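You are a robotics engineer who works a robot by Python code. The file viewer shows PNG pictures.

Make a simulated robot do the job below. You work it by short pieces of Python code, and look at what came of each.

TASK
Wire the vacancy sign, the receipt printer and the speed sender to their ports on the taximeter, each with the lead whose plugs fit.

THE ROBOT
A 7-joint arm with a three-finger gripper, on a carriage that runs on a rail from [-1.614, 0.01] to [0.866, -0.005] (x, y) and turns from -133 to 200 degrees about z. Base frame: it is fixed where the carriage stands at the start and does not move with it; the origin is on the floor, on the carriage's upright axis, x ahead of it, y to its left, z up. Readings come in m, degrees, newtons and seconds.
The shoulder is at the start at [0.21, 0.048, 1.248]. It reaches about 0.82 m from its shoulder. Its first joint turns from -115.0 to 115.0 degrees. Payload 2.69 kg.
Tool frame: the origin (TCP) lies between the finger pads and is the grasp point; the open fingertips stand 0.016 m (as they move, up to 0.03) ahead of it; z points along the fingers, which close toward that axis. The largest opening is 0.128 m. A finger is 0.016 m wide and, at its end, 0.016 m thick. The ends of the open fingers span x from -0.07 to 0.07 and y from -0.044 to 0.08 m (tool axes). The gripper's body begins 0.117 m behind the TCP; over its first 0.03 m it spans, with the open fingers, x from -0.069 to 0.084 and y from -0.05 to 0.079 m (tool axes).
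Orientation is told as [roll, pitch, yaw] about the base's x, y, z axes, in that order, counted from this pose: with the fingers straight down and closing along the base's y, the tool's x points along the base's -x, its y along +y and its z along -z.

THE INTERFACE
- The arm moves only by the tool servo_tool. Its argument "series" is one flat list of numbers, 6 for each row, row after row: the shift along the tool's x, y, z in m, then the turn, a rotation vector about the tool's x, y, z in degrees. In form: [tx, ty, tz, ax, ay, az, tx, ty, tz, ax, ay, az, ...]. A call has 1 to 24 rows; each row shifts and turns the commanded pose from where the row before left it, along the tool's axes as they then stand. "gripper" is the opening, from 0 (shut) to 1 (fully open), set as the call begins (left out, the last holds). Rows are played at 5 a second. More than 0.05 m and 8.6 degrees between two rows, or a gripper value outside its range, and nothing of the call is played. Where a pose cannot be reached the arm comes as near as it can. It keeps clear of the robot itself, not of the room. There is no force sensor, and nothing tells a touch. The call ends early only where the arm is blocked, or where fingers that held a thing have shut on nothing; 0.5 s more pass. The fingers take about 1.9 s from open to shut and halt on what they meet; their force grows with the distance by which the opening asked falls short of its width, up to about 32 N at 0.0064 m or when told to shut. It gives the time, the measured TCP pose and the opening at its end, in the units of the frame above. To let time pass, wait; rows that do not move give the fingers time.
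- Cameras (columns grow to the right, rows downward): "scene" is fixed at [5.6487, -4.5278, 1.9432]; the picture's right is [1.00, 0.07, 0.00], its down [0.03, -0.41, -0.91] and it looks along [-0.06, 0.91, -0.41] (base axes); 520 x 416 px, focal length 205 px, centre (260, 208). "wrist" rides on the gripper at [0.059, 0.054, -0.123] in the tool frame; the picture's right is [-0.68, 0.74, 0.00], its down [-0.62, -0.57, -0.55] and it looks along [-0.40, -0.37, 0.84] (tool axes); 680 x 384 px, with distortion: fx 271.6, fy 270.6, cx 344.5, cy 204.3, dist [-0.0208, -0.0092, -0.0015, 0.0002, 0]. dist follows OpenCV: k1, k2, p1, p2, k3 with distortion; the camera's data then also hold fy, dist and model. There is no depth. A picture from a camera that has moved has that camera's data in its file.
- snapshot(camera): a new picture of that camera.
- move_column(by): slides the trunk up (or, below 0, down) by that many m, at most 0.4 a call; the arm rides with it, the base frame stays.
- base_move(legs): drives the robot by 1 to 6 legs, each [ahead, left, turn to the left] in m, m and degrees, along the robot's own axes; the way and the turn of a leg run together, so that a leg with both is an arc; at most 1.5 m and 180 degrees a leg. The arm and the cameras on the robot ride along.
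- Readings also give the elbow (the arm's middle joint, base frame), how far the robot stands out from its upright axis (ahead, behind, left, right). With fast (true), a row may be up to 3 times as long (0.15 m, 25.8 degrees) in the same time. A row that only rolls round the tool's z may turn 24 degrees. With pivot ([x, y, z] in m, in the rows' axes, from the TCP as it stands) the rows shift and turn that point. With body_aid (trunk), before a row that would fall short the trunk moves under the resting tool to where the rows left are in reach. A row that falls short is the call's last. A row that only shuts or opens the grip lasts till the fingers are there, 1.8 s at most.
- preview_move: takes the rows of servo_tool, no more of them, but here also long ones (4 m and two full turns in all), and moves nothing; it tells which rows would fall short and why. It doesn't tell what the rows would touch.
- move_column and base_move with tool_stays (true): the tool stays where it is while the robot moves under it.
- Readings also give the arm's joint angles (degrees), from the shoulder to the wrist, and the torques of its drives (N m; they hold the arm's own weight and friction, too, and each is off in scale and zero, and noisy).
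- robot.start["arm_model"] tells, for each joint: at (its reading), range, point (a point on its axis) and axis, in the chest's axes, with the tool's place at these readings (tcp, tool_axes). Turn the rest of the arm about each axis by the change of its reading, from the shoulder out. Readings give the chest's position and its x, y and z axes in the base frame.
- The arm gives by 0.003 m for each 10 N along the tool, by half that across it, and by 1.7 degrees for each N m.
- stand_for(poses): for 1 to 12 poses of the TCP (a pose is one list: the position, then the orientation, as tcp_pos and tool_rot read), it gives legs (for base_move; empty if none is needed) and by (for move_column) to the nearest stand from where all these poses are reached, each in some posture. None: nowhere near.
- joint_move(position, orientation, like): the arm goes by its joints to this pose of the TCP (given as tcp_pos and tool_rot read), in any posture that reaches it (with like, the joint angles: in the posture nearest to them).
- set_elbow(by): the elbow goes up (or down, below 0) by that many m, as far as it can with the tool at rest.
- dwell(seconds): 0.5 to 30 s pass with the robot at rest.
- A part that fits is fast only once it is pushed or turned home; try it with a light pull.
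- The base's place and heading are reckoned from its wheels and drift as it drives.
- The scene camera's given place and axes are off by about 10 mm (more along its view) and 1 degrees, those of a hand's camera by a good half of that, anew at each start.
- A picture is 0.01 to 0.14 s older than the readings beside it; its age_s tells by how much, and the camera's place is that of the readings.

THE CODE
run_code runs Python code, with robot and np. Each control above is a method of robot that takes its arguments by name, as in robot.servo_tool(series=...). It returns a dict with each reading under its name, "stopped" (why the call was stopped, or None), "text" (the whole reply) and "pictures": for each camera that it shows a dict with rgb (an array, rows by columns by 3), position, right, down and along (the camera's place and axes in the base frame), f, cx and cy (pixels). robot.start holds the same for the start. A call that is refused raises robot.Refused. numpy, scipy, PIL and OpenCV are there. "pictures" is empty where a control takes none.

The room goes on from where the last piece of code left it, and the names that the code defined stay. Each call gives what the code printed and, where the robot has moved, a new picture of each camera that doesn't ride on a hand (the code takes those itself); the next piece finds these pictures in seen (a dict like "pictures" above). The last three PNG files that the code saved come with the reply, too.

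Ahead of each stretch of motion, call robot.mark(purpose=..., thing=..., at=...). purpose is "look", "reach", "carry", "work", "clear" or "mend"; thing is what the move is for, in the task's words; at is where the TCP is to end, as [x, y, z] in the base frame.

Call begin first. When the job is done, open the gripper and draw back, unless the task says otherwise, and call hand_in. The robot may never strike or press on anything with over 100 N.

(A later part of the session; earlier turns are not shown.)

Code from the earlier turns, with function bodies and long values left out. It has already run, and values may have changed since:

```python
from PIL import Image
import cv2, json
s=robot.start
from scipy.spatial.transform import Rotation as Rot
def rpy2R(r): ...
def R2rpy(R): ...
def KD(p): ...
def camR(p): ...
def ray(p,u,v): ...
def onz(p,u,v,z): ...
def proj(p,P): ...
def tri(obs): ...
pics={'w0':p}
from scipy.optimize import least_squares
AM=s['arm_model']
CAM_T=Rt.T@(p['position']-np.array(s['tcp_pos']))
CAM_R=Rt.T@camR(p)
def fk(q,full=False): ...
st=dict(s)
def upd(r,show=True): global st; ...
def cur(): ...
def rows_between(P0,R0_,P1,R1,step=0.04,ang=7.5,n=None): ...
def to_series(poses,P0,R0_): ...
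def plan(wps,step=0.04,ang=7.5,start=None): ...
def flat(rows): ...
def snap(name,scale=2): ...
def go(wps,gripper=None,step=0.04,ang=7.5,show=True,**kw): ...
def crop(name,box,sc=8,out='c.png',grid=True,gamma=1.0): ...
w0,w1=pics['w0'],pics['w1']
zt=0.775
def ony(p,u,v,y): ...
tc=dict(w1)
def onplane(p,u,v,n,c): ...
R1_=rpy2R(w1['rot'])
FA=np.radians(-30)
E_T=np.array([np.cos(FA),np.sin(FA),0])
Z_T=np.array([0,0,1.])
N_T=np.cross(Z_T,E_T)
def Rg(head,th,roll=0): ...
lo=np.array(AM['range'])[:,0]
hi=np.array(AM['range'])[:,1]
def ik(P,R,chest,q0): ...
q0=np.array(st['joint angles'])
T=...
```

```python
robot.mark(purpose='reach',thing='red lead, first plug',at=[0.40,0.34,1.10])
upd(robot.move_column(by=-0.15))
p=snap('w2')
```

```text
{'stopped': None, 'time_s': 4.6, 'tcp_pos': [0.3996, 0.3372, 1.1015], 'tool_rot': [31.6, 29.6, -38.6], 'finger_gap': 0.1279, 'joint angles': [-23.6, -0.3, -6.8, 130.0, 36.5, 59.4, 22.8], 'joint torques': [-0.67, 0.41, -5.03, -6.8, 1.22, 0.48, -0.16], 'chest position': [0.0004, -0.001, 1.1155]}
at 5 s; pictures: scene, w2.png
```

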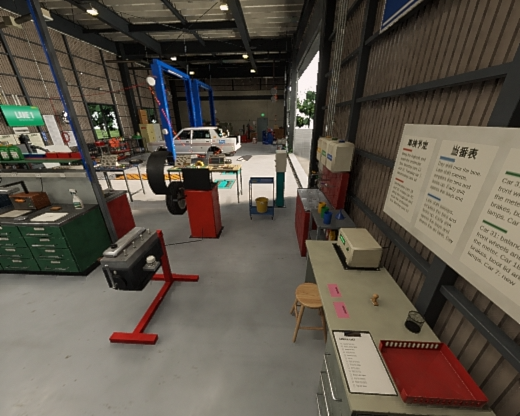

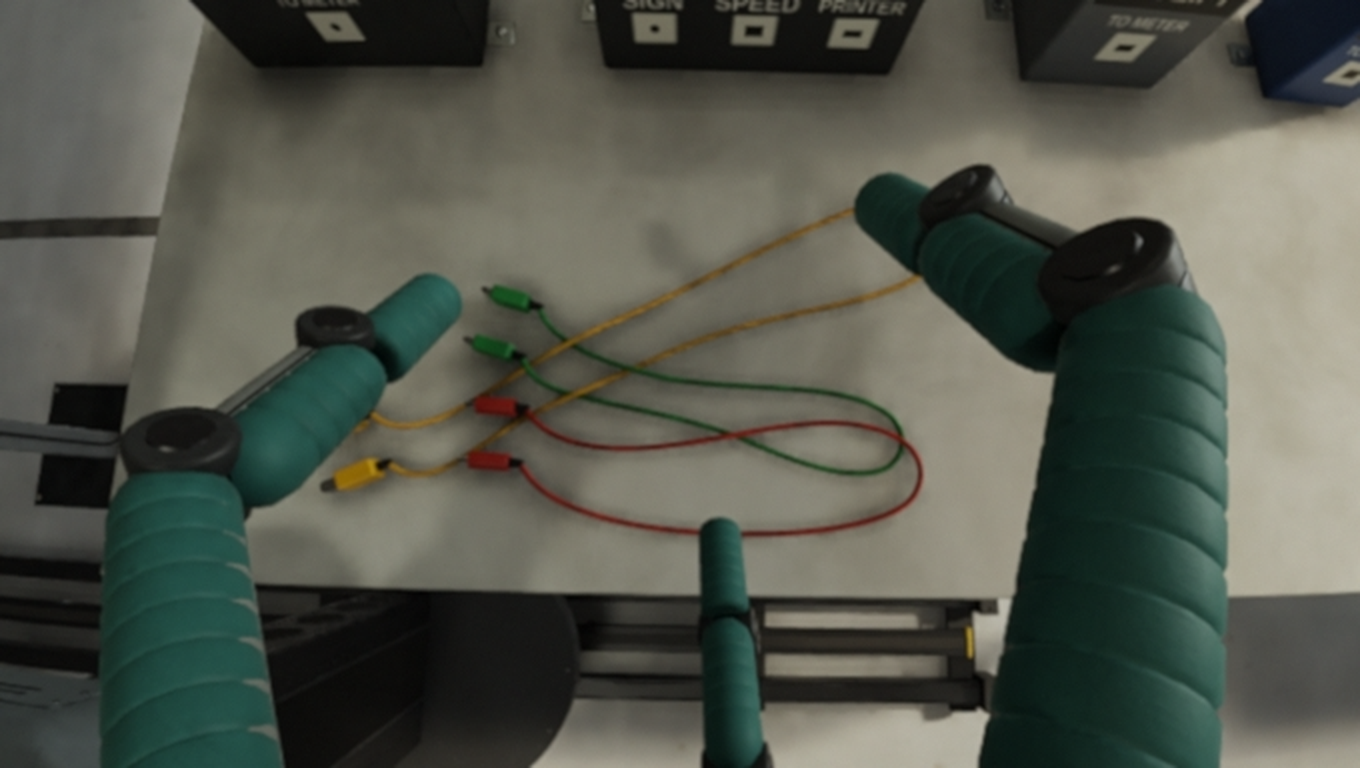

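```python
crop('w2',(150,135,280,255),9,'c1.png',gamma=0.7)
print(tri([(pics['w1'],271,235),(pics['w2'],244,230)]),tri([(pics['w1'],330.2,75.2),(pics['w2'],327,14)]))
robot.mark(purpose='reach',thing='red lead, first plug',at=[0.285,0.36,0.90])
go([([0.285,0.36,0.90],Rg(176,30))],gripper=0.35)
p=snap('w3')
```

```text
(array([0.25590659, 0.33657782, 0.85502844]), [array([0. , 0.1]), array([-0. , -0.1])]) (array([0.37200753, 0.66142173, 0.88885084]), [array([ 0.3, -0. ]), array([-0.5,  0. ])])
{'stopped': None, 'time_s': 6.9, 'tcp_pos': [0.2854, 0.3605, 0.8983], 'tool_rot': [-16.1, 25.7, -38.1], 'finger_gap': 0.0443, 'joint angles': [-38.9, -7.0, 37.3, 112.2, 11.0, 63.7, 41.5], 'joint torques': [-0.53, 0.66, -11.86, -4.75, 0.57, 1.01, -0.2], 'chest position': [0.0005, -0.001, 1.1155]}
at 7 s; pictures: scene, c1.png, w3.png
```

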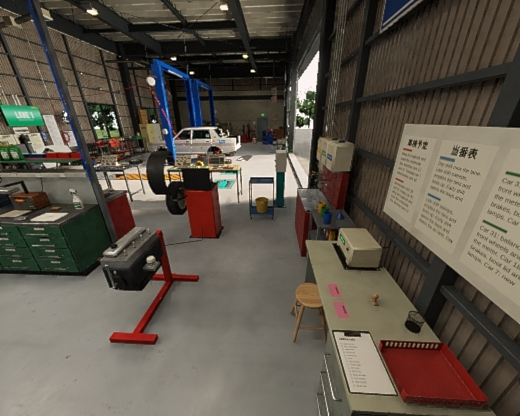

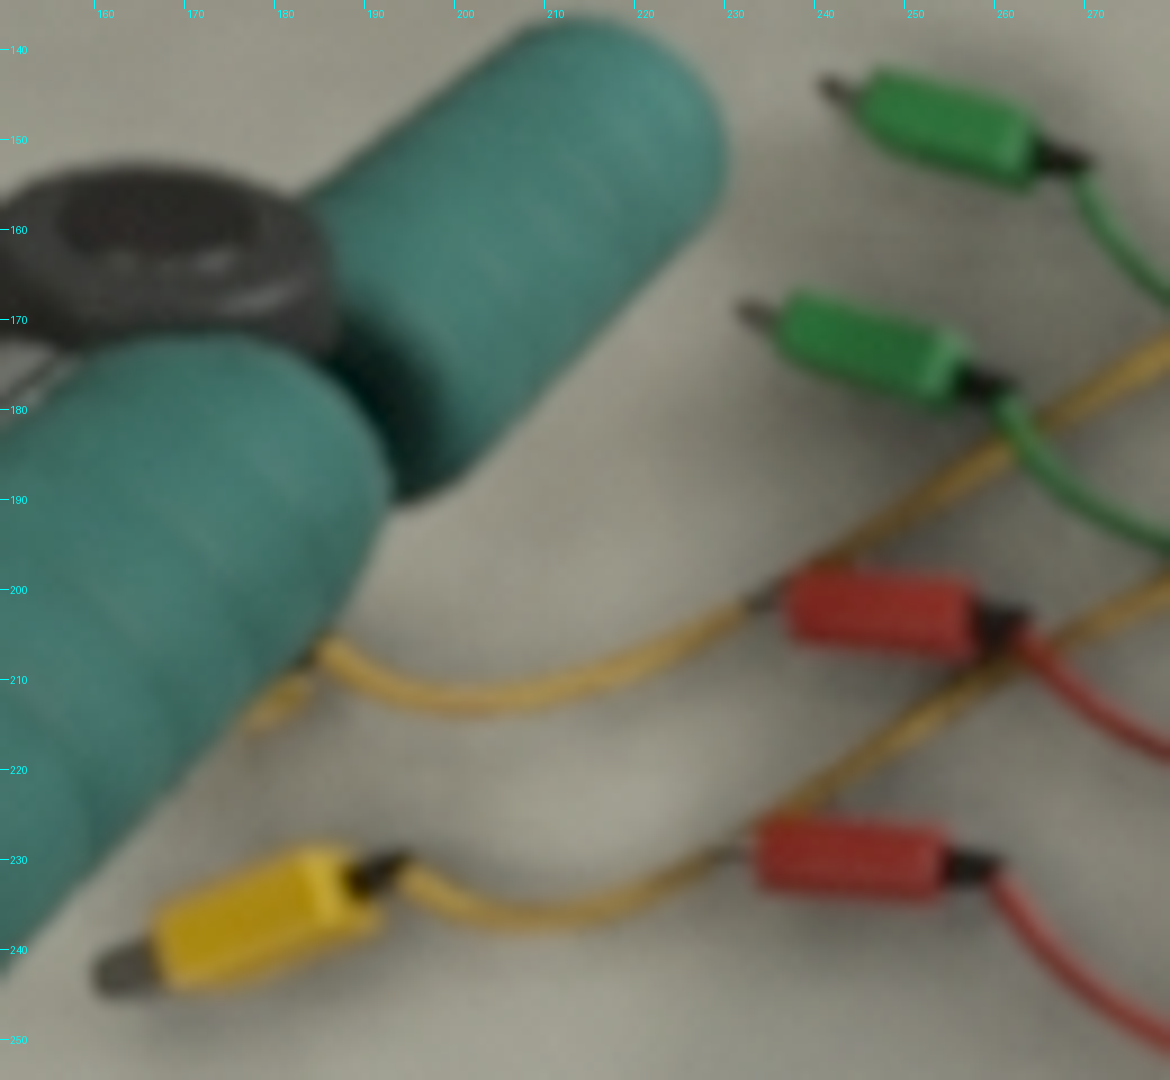

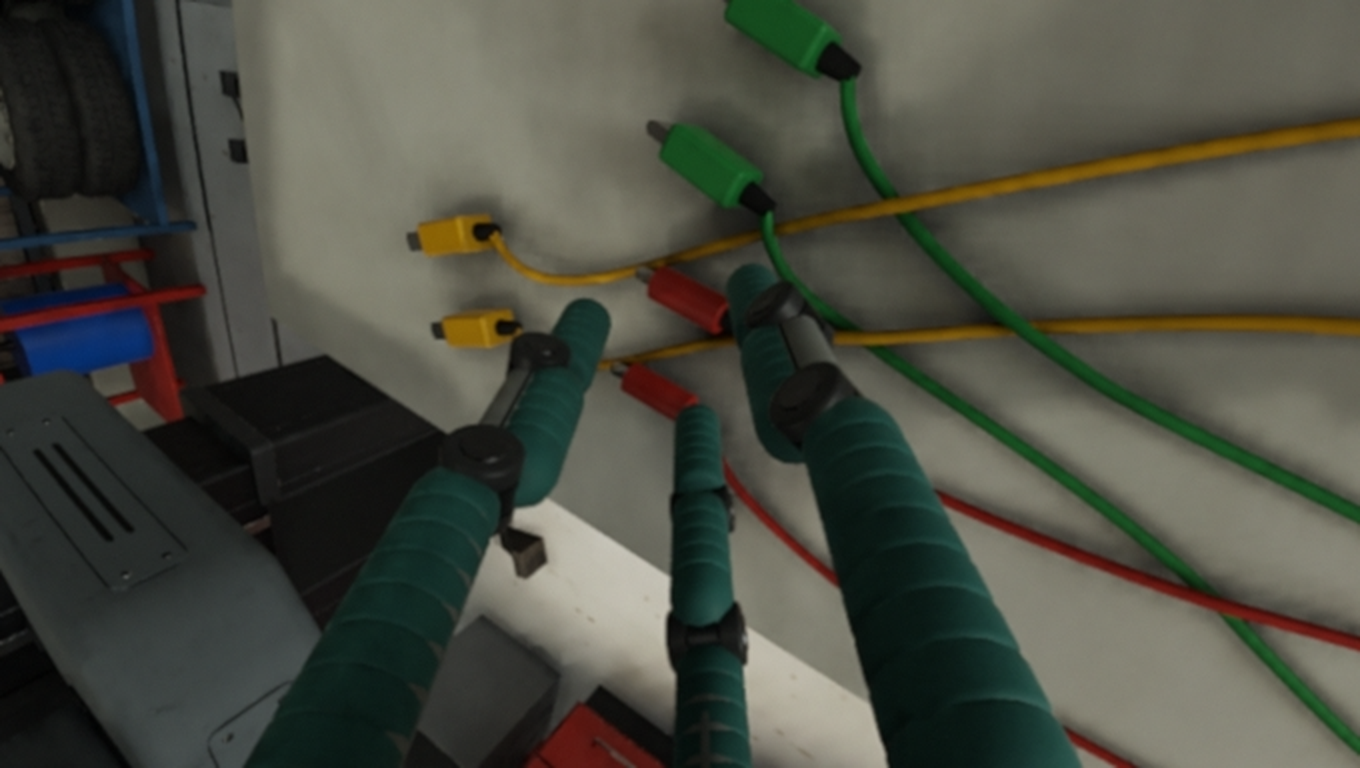

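```python
def snapavg(name,n=6,scale=2):
    p=snap(name,0);acc=p['rgb'].astype(float)
    for i in range(n-1): acc+=robot.snapshot(camera='wrist')['pictures']['wrist']['rgb']
    p['avg']=acc/n;print('noise',np.std(p['avg']-p['rgb']));p['rgb']=np.round(acc/n).astype(np.uint8)
    if scale: Image.fromarray(p['rgb']).resize((680*scale,384*scale),Image.LANCZOS).save(name+'.png')
    return p
snapavg('w3',3,0)
crop('w3',(290,120,390,220),12,'c1.png',gamma=0.7)
crop('w3',(310,0,440,115),10,'c2.png',gamma=0.7)
crop('w3',(190,95,280,185),12,'c3.png',gamma=0.7)
```

```text
noise 1.6632903405222768
at 7 s; pictures: c1.png, c2.png, c3.png
```

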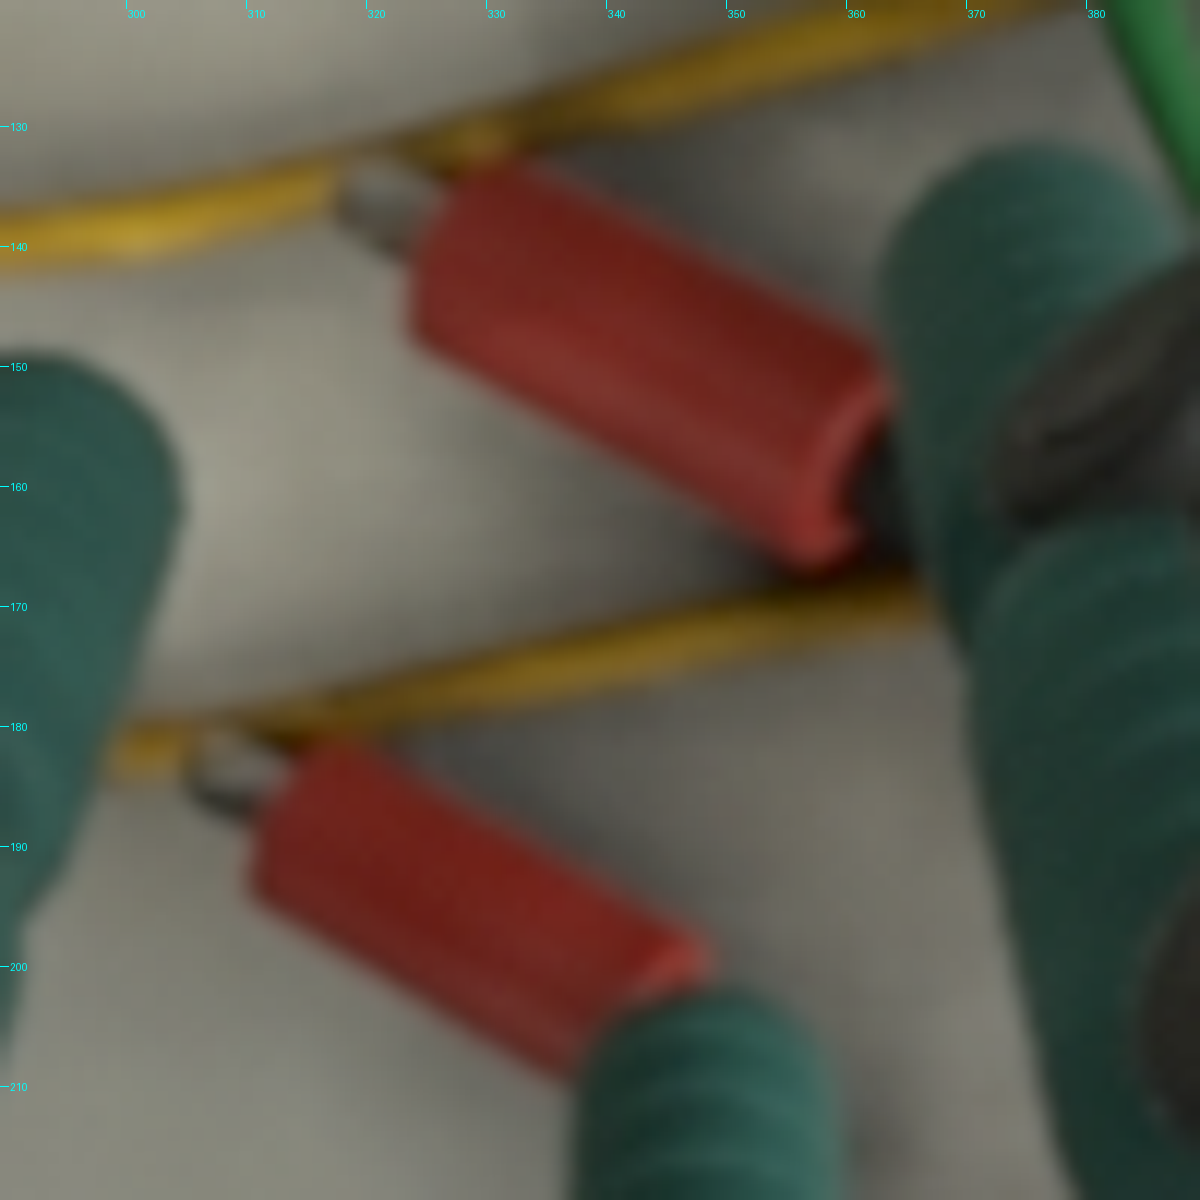

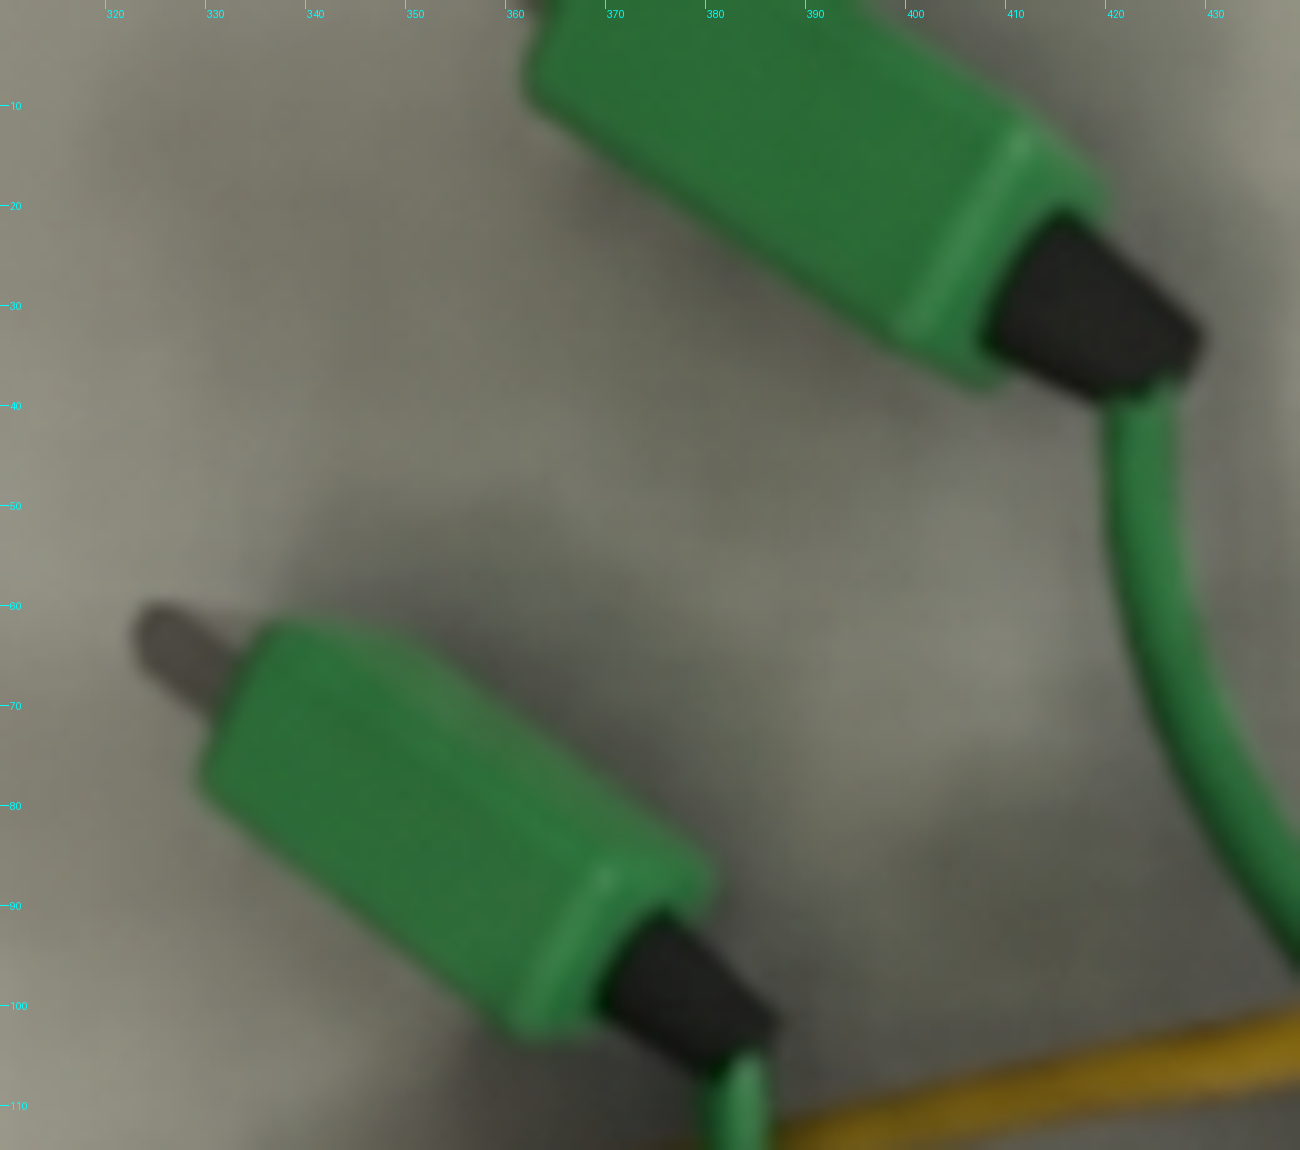

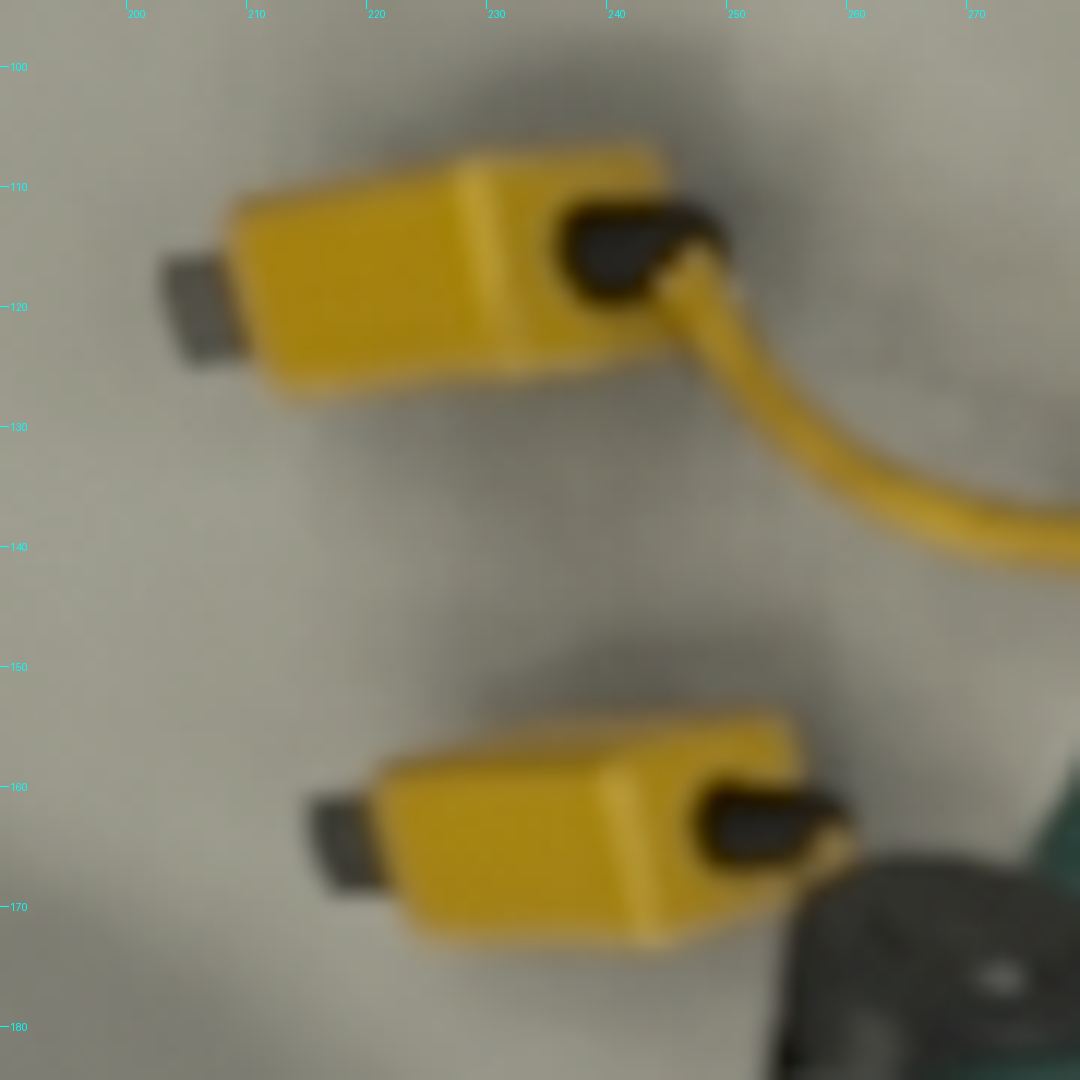

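```python
from scipy import ndimage as ndi
def lin(a): return (np.asarray(a,float)/255.)
def chroma(p,col):
    a=lin(p['rgb'])+0.01;R,G,B=a[...,0],a[...,1],a[...,2];S=R+G+B
    if col=='r': return (R-G)/S
    if col=='g': return (G-np.maximum(R,B))/S
    if col=='y': return (np.minimum(R,G*1.3)-B)/S
def blob(name,col,uv,rad,op):
    c=chroma(pics[name],col);u,v=uv;yy,xx=np.mgrid[:384,:680]
    th=0.5*c[int(v),int(u)]+0.5*np.median(c[(xx-u)**2+(yy-v)**2<(2*rad)**2])
    m=(c>th)&((xx-u)**2+(yy-v)**2<rad**2)
    m=cv2.morphologyEx(m.astype(np.uint8),cv2.MORPH_OPEN,cv2.getStructuringElement(cv2.MORPH_ELLIPSE,(op,op)))>0
    l,_=ndi.label(m);m=l==l[int(v),int(u)]
    return float(xx[m].mean()),float(yy[m].mean())
OBS={
'r1':{'w1':blob('w1','r',(273,215),10,5),'w2':blob('w2','r',(247,203),13,5),'w3':(344,150)},
'r2':{'w1':blob('w1','r',(271,235),10,5),'w2':blob('w2','r',(244,230),13,5),'w3':(329.3,196.8)},
'g2':{'w1':blob('w1','g',(271,194),10,5),'w2':blob('w2','g',(245,173),14,5),'w3':blob('w3','g',(355,82),32,7)},
'y2':{'w1':blob('w1','y',(223,240),12,5),'w2':blob('w2','y',(177,236),16,5),'w3':(238.5,163.5)},
'y1':{'w1':blob('w1','y',(217,222),12,5),'w3':(227.5,117)},
'g1':{'w1':blob('w1','g',(277,175),10,5),'w2':blob('w2','g',(254,148),14,5)},
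'x1':{'w1':(299,191.3),'w2':(285.8,171.7),'w3':(449,103)},
'x2':{'w1':(302,210.7),'w2':(289.7,197),'w3':(430,168.5)},
'x3':{'w1':(360.5,226),'w2':(365,217.5),'w3':(608,302)},
'g1b':{'w1':(287,178),'w2':(267.3,152.4),'w3':(418,30.5)},
'g2b':{'w1':(280.7,196.5),'w2':(259,177.3),'w3':(378,98.7)},
'y1b':{'w1':(225.7,218.3),'w3':(243.5,115.5)},
'y2b':{'w1':(232.3,236.7),'w2':(191.7,231.5),'w3':(254,163.5)},
}
for k,o in OBS.items(): 
    X,e=tri([(pics[n],*uv) for n,uv in o.items()]);print(k,np.round(X,4),e)
for n in ('w0','w1','w2','w3'):
    q=pics[n]
    if 'tcp' not in q: q['tcp']=np.array(s['tcp_pos']);q['rot']=np.array(s['tool_rot']);q['gap']=.1279
    R1_=rpy2R(q['rot']);print(n,np.round(R1_.T@(q['position']-q['tcp']),4),np.round(np.degrees(Rot.from_matrix(R1_.T@camR(q)@CAM_R.T).as_rotvec()),2))
for i in range(3): 
    w=robot.snapshot(camera='wrist');print({k:v for k,v in w.items() if k!='pictures'},w['pictures']['wrist']['position'],w['pictures']['wrist']['along'])
```

```text
r1 [0.262  0.3751 0.8643] [array([0.2, 0.1]), array([-0.4, -0.1]), array([0.4, 0.1])]
r2 [0.2584 0.3363 0.8614] [array([-0. , -0.1]), array([-0.1,  0.1]), array([0.2, 0.1])]
g2 [0.26   0.4166 0.8692] [array([0.3, 0.2]), array([-0.5, -0.2]), array([ 0.2, -0.3])]
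y2 [0.1661 0.3254 0.862 ] [array([0.4, 0.1]), array([0. , 0.3]), array([-0.9, -0.8])]
y1 [0.1497 0.3604 0.8604] [array([0.3, 0.3]), array([-0.7, -1. ])]
g1 [0.2673 0.4569 0.8598] [array([ 0., -0.]), array([-0.,  0.])]
x1 [0.3128 0.4215 0.8656] [array([1. , 0.8]), array([-1.8, -0.7]), array([ 1.5, -1.1])]
x2 [0.3179 0.3845 0.8593] [array([0.6, 0.3]), array([-2.2, -0.1]), array([3.5, 0.3])]
x3 [0.4309 0.3546 0.8574] [array([-1. ,  0.2]), array([0.7, 0.4]), array([ 3.1, -0.1])]
g1b [0.2884 0.4471 0.8742] [array([0.3, 0.5]), array([-0.9, -0.4]), array([ 1.6, -0.8])]
g2b [0.2759 0.412  0.8666] [array([0.4, 0.2]), array([-1. , -0.2]), array([ 0.9, -0.1])]
y1b [0.1674 0.3679 0.8609] [array([0.6, 0.6]), array([-1.3, -1.7])]
y2b [0.1833 0.3327 0.8618] [array([0.7, 0. ]), array([-0.3,  0.4]), array([-0.9, -1. ])]
w0 [ 0.0595  0.0522 -0.1227] [-0.  0. -0.]
w1 [ 0.0589  0.053  -0.1238] [ 0.11 -0.07 -0.1 ]
w2 [ 0.0581  0.0541 -0.1228] [ 0.22 -0.05 -0.07]
w3 [ 0.0593  0.0547 -0.1245] [ 0.31 -0.01 -0.14]
{'stopped': None, 'text': 'taken', 'taken': ''} [0.3327 0.434  1.0181] [-0.3154 -0.5016 -0.8056]
{'stopped': None, 'text': 'taken', 'taken': ''} [0.3327 0.434  1.0181] [-0.3154 -0.5016 -0.8056]
{'stopped': None, 'text': 'taken', 'taken': ''} [0.3327 0.434  1.0181] [-0.3154 -0.5016 -0.8056]
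at 7 s; pictures: none, as the robot has not moved
```

```python
CAM_T=np.array([0.059,0.054,-0.123]);al=-CAM_T/np.linalg.norm(CAM_T);rt=np.array([-CAM_T[1],CAM_T[0],0]);rt/=np.linalg.norm(rt);CAM_R=np.array([rt,np.cross(al,rt),al]).T
print(CAM_R.T)
for n in ('w0','w1','w2','w3'):
    q=pics[n];R_=camR(q)@CAM_R.T;print(n,np.round(q['position']-R_@CAM_T,4),np.round(R2rpy(R_),2),q['tcp'],q['rot'])
print(R2rpy(Rg(176,30)))
for jq,ch in (([-23.5, -0.6, -6.7, 130.4, 37.3, 58.7, 22.6],[-0.0005, -0.0011, 1.2682]),([-23.6, -0.3, -6.8, 130.0, 36.5, 59.4, 22.8],[0.0004, -0.001, 1.1155]),(st['joint angles'],st['chest position'])):
    a,b=fk(jq);print(np.round(a+ch,4),np.round(R2rpy(b),2))
w2,w3=pics['w2'],pics['w3']
def show(p,pts,z): 
    X=np.array([onz(p,u,v,z) for u,v in pts]);print(z,np.round(X[:,:2]*1000,1).tolist());return X
for z in (0.868,0.872,0.876): show(w3,[(208.5,111.5),(212.5,128),(228.5,107.5),(232.5,126)],z)
show(w3,[(244.5,106.5),(247,123.5)],0.853)
for z in (0.865,0.869):show(w3,[(202.8,116),(205,125)],z)
print('green')
for z in (0.866,0.872,0.876): show(w3,[(336,61),(328.5,78),(370.5,85),(360.5,103)],z)
show(w3,[(382,86.5),(349,63)],0.853)
for z in (0.864,0.87):show(w3,[(326,59.5),(322.5,64)],z)
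def rect(p,c,ex,ey,w,h,res=0.0002):
    us=np.arange(-w/2,w/2,res);vs=np.arange(-h/2,h/2,res);U,V=np.meshgrid(us,vs)
    P=np.array(c)+U[...,None]*np.array(ex)+V[...,None]*np.array(ey)
    uv=proj(p,P.reshape(-1,3)).reshape(*U.shape,2).astype(np.float32)
    return cv2.remap(p['rgb'],uv[...,0],uv[...,1],cv2.INTER_CUBIC)
ims=[np.hstack([rect(q,[x,0.661,0.888],[1,0,0],[0,0,-1],0.05,0.06) for x in (0.13,0.372,0.447,0.522,0.742,0.957)]) for q in (w1,w2)]
Image.fromarray(np.vstack(ims)).save('c1.png')
```

```text
[[-0.67515826  0.73767291  0.        ]
 [-0.61842534 -0.56601642 -0.54513806]
 [-0.40213358 -0.36805447  0.83834628]]
w0 [0.5263 0.2067 1.2058] [-0.05 -0.18 -0.18] [0.5266 0.2086 1.206 ] [-0.1  0.   0. ]
w1 [0.3999 0.3366 1.2492] [ 31.42  29.43 -38.92] [0.4005 0.3383 1.2492] [ 31.6  29.6 -38.7]
w2 [0.4001 0.3362 1.1009] [ 31.31  29.46 -38.84] [0.3996 0.3372 1.1015] [ 31.6  29.6 -38.6]
w3 [0.2864 0.3604 0.8999] [-16.36  25.51 -38.09] [0.2854 0.3605 0.8983] [-16.1  25.7 -38.1]
[-16.10211375  25.65890627 -37.69006753]
[0.3998 0.3376 1.2503] [ 31.63  29.68 -38.88]
[0.4003 0.3368 1.099 ] [ 31.46  29.62 -38.76]
[0.2866 0.3597 0.8975] [-16.21  25.7  -38.08]
0.868 [[137.4, 360.9], [142.2, 348.6], [160.2, 371.1], [165.2, 358.2]]
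0.872 [[142.6, 362.8], [147.2, 350.9], [164.8, 372.8], [169.7, 360.2]]
0.876 [[147.8, 364.7], [152.3, 353.2], [169.4, 374.5], [174.1, 362.3]]
0.853 [[161.2, 371.3], [165.1, 358.5]]
0.865 [[126.2, 353.3], [128.9, 346.3]]
0.869 [[131.6, 355.4], [134.2, 348.6]]
green
0.866 [[243.8, 423.6], [241.1, 413.6], [268.5, 417.2], [265.4, 406.3]]
0.872 [[247.3, 424.1], [244.7, 414.4], [271.1, 417.9], [268.1, 407.4]]
0.876 [[249.6, 424.3], [247.1, 415.0], [272.8, 418.3], [269.8, 408.1]]
0.853 [[270.5, 417.0], [245.4, 423.8]]
0.864 [[235.7, 422.7], [233.9, 419.8]]
0.87 [[239.5, 423.1], [237.7, 420.3]]
at 7 s; pictures: c1.png
```

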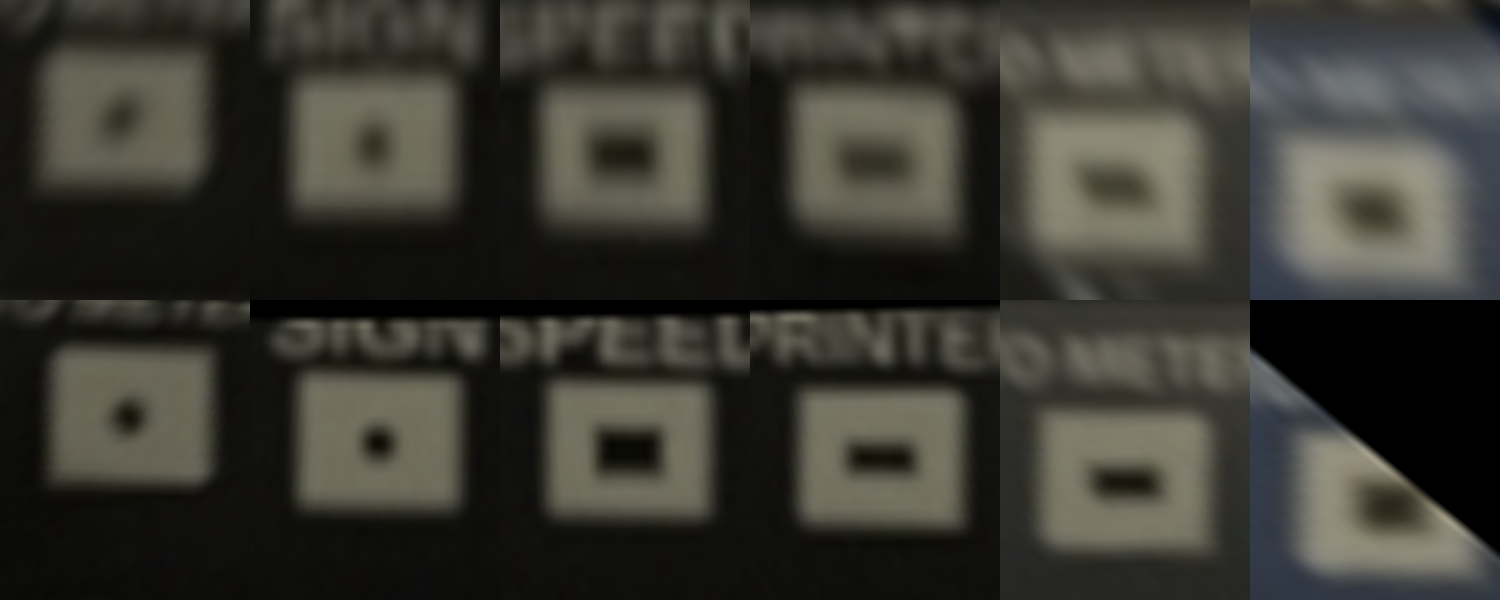

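```python
from scipy.spatial import ConvexHull
from PIL import ImageDraw
K_,D_=KD(w1);F_=271.0
def toolpose(p):
    Rc=Rot.from_matrix(camR(p)@CAM_R.T);Rr=Rot.from_matrix(rpy2R(p['rot']))
    R_=Rot.concatenate([Rc,Rr]).mean().as_matrix()
    return 0.5*(p['position']-R_@CAM_T)+0.5*p['tcp'],R_
def rv(v): return Rot.from_rotvec(np.radians(v)).as_matrix()
def he(x): return CAM_T+np.array(x[:3])/1000, CAM_R@rv(x[3:6])
def undist(uv): return cv2.undistortPoints(np.array(uv,float).reshape(-1,1,2),K_,D_)[:,0]*F_
def dist(n): return cv2.projectPoints(np.c_[np.array(n).reshape(-1,2)/F_,np.ones(len(n))],np.zeros(3),np.zeros(3),K_,D_)[0][:,0]
def nproj(P,C,R): Q=(np.atleast_2d(P)-C)@R;return Q[:,:2]/Q[:,2:]*F_
def fib(n):
    i=np.arange(n)+.5;ph=np.arccos(1-2*i/n);t=np.pi*(1+5**.5)*i;return np.c_[np.cos(t)*np.sin(ph),np.sin(t)*np.sin(ph),np.cos(ph)]
S600=fib(500);S40=np.r_[fib(40),np.eye(3),-np.eye(3)]
def capsule(a,b,r): return np.r_[S600*r+a,S600*r+b]
def rbox(x0,x1,w,h,r=0):
    c=np.array([[x,y,z] for x in (x0+r,x1-r) for y in (-w/2+r,w/2-r) for z in (-h/2+r,h/2-r)])
    return c if r==0 else (c[:,None]+S40*r).reshape(-1,3)
TH=np.linspace(0,2*np.pi,40,endpoint=False)
def lathe(prof): return np.concatenate([np.c_[np.full(40,x),r*np.cos(TH),r*np.sin(TH)] for x,r in prof])
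def hull(n): h=ConvexHull(n);return n[h.vertices],h.equations
def sd(eq,pts): return (pts@eq[:,:2].T+eq[:,2]).max(1)
def contour(poly,sp=1.0):
    q=np.r_[poly,poly[:1]];d=np.r_[0,np.cumsum(np.linalg.norm(np.diff(q,axis=0),axis=1))]
    t=np.arange(0,d[-1],sp);f=lambda t:np.c_[np.interp(t%d[-1],d,q[:,0]),np.interp(t%d[-1],d,q[:,1])]
    T=f(t+1.2)-f(t-1.2);L=np.linalg.norm(T,axis=1);T/=L[:,None];ok=L>2.25
    return f(t)[ok],np.c_[T[:,1],-T[:,0]][ok]
def edges(p,pts,nr,rng=3.0,minc=10):
    if len(pts)==0: return np.zeros((0,2))
    img=p.get('avg',p['rgb']).astype(np.float32);ts=np.arange(-rng-.5,rng+.51,0.25)
    uv=dist((pts[:,None]+ts[None,:,None]*nr[:,None]).reshape(-1,2)).reshape(len(pts),-1,2)
    pr=np.stack([ndi.map_coordinates(img[...,c],[uv[...,1],uv[...,0]],order=3,mode='nearest') for c in range(3)],-1)
    g=np.linalg.norm(pr[:,4:]-pr[:,:-4],axis=2);tt=ts[2:-2];out=[]
    for i in range(len(pts)):
        if uv[i].min()<0 or uv[i,:,0].max()>679 or uv[i,:,1].max()>383: continue
        k=g[i].argmax()
        if k==0 or k==len(tt)-1 or g[i,k]<minc: continue
        a,b,c=g[i,k-1:k+2];out.append(pts[i]+nr[i]*(tt[k]+0.25*0.5*(a-c)/(a-2*b+c)))
    return np.array(out).reshape(-1,2)
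def overlay(p,polys,pts,box,sc=8,out='c1.png',gamma=0.7):
    im=crop(p['rgb'],box,sc,None,gamma=gamma);d=ImageDraw.Draw(im);o=np.array(box[:2])-.5
    for q in polys:
        q=(dist(np.r_[q,q[:1]])-o)*sc;d.line([tuple(a) for a in q],fill=(255,255,255))
    for e in pts:
        if len(e):
            for a in (dist(e)-o)*sc: d.ellipse([a[0]-1.5,a[1]-1.5,a[0]+1.5,a[1]+1.5],fill='magenta')
    if out: im.save(out)
    return im
# free fit of each distal finger segment, in the nominal camera
def fitfinger(p,uv,dep,az):
    c0=CAM_T+CAM_R@np.r_[undist([uv])[0]/F_,1]*dep;x=np.r_[c0*1000,0,0]
    def mod(x): c=x[:3]/1000;return hull(nproj(capsule(c,c-0.018*(rv([x[3],x[4],0])@Z_T),0.008),CAM_T,CAM_R))
    for rng in (4,3,2):
        poly,eq=mod(x);pts,nr=contour(poly);c=x[:3]/1000
        a,b=nproj([c,c-0.018*Z_T],CAM_T,CAM_R);t=(pts-a)@(b-a)/((b-a)@(b-a));ok=t<0.5
        e=edges(p,pts[ok],nr[ok],rng)
        o=least_squares(lambda x:np.r_[sd(mod(x)[1],e),x[3:]*0.3],x,loss='cauchy',f_scale=0.3,diff_step=None,x_scale=1.0);x=o.x
    return x,mod(x)[0],e,np.std(o.fun)
FT={}
for n,L in (('w2',[((443,103),.118,90),((214,152),.131,-30),((359,269),.2,210)]),('w3',[((376,145),.15,90),((291,162),.16,-30),((348,213),.19,210)])):
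    P_=[];E_=[]
    for uv,dep,az in L:
        x,poly,e,sg=fitfinger(pics[n],uv,dep,az);print(n,az,np.round(x,1),len(e),round(sg,2),np.round(dist(nproj(x[:3]/1000,CAM_T,CAM_R)),2));P_.append(poly);E_.append(e);FT[n,az]=e
    overlay(pics[n],P_,E_,(180,70,480,300),5,n+'f.png')
```

```text
w2 90 [ 1.  69.8 23.1  1.   0. ] 67 0.1 [[442.63 102.76]]
w2 -30 [ 65.6 -39.5  22.3  -0.2  -1. ] 66 0.15 [[215.41 150.89]]
w2 210 [-61.9 -41.2  22.9  -0.6  -0.2] 52 0.24 [[359.59 268.69]]
w3 90 [ 6.6 30.2 20.5  0.9  0.3] 46 0.46 [[376.72 145.92]]
w3 -30 [ 28.7 -19.2  38.1  -0.2  -0.9] 53 0.1 [[292.36 161.34]]
w3 210 [-23.5 -17.8  34.2  -0.2  -0.2] 43 0.28 [[348.39 212.73]]
at 7 s; pictures: w2f.png, w3f.png
```

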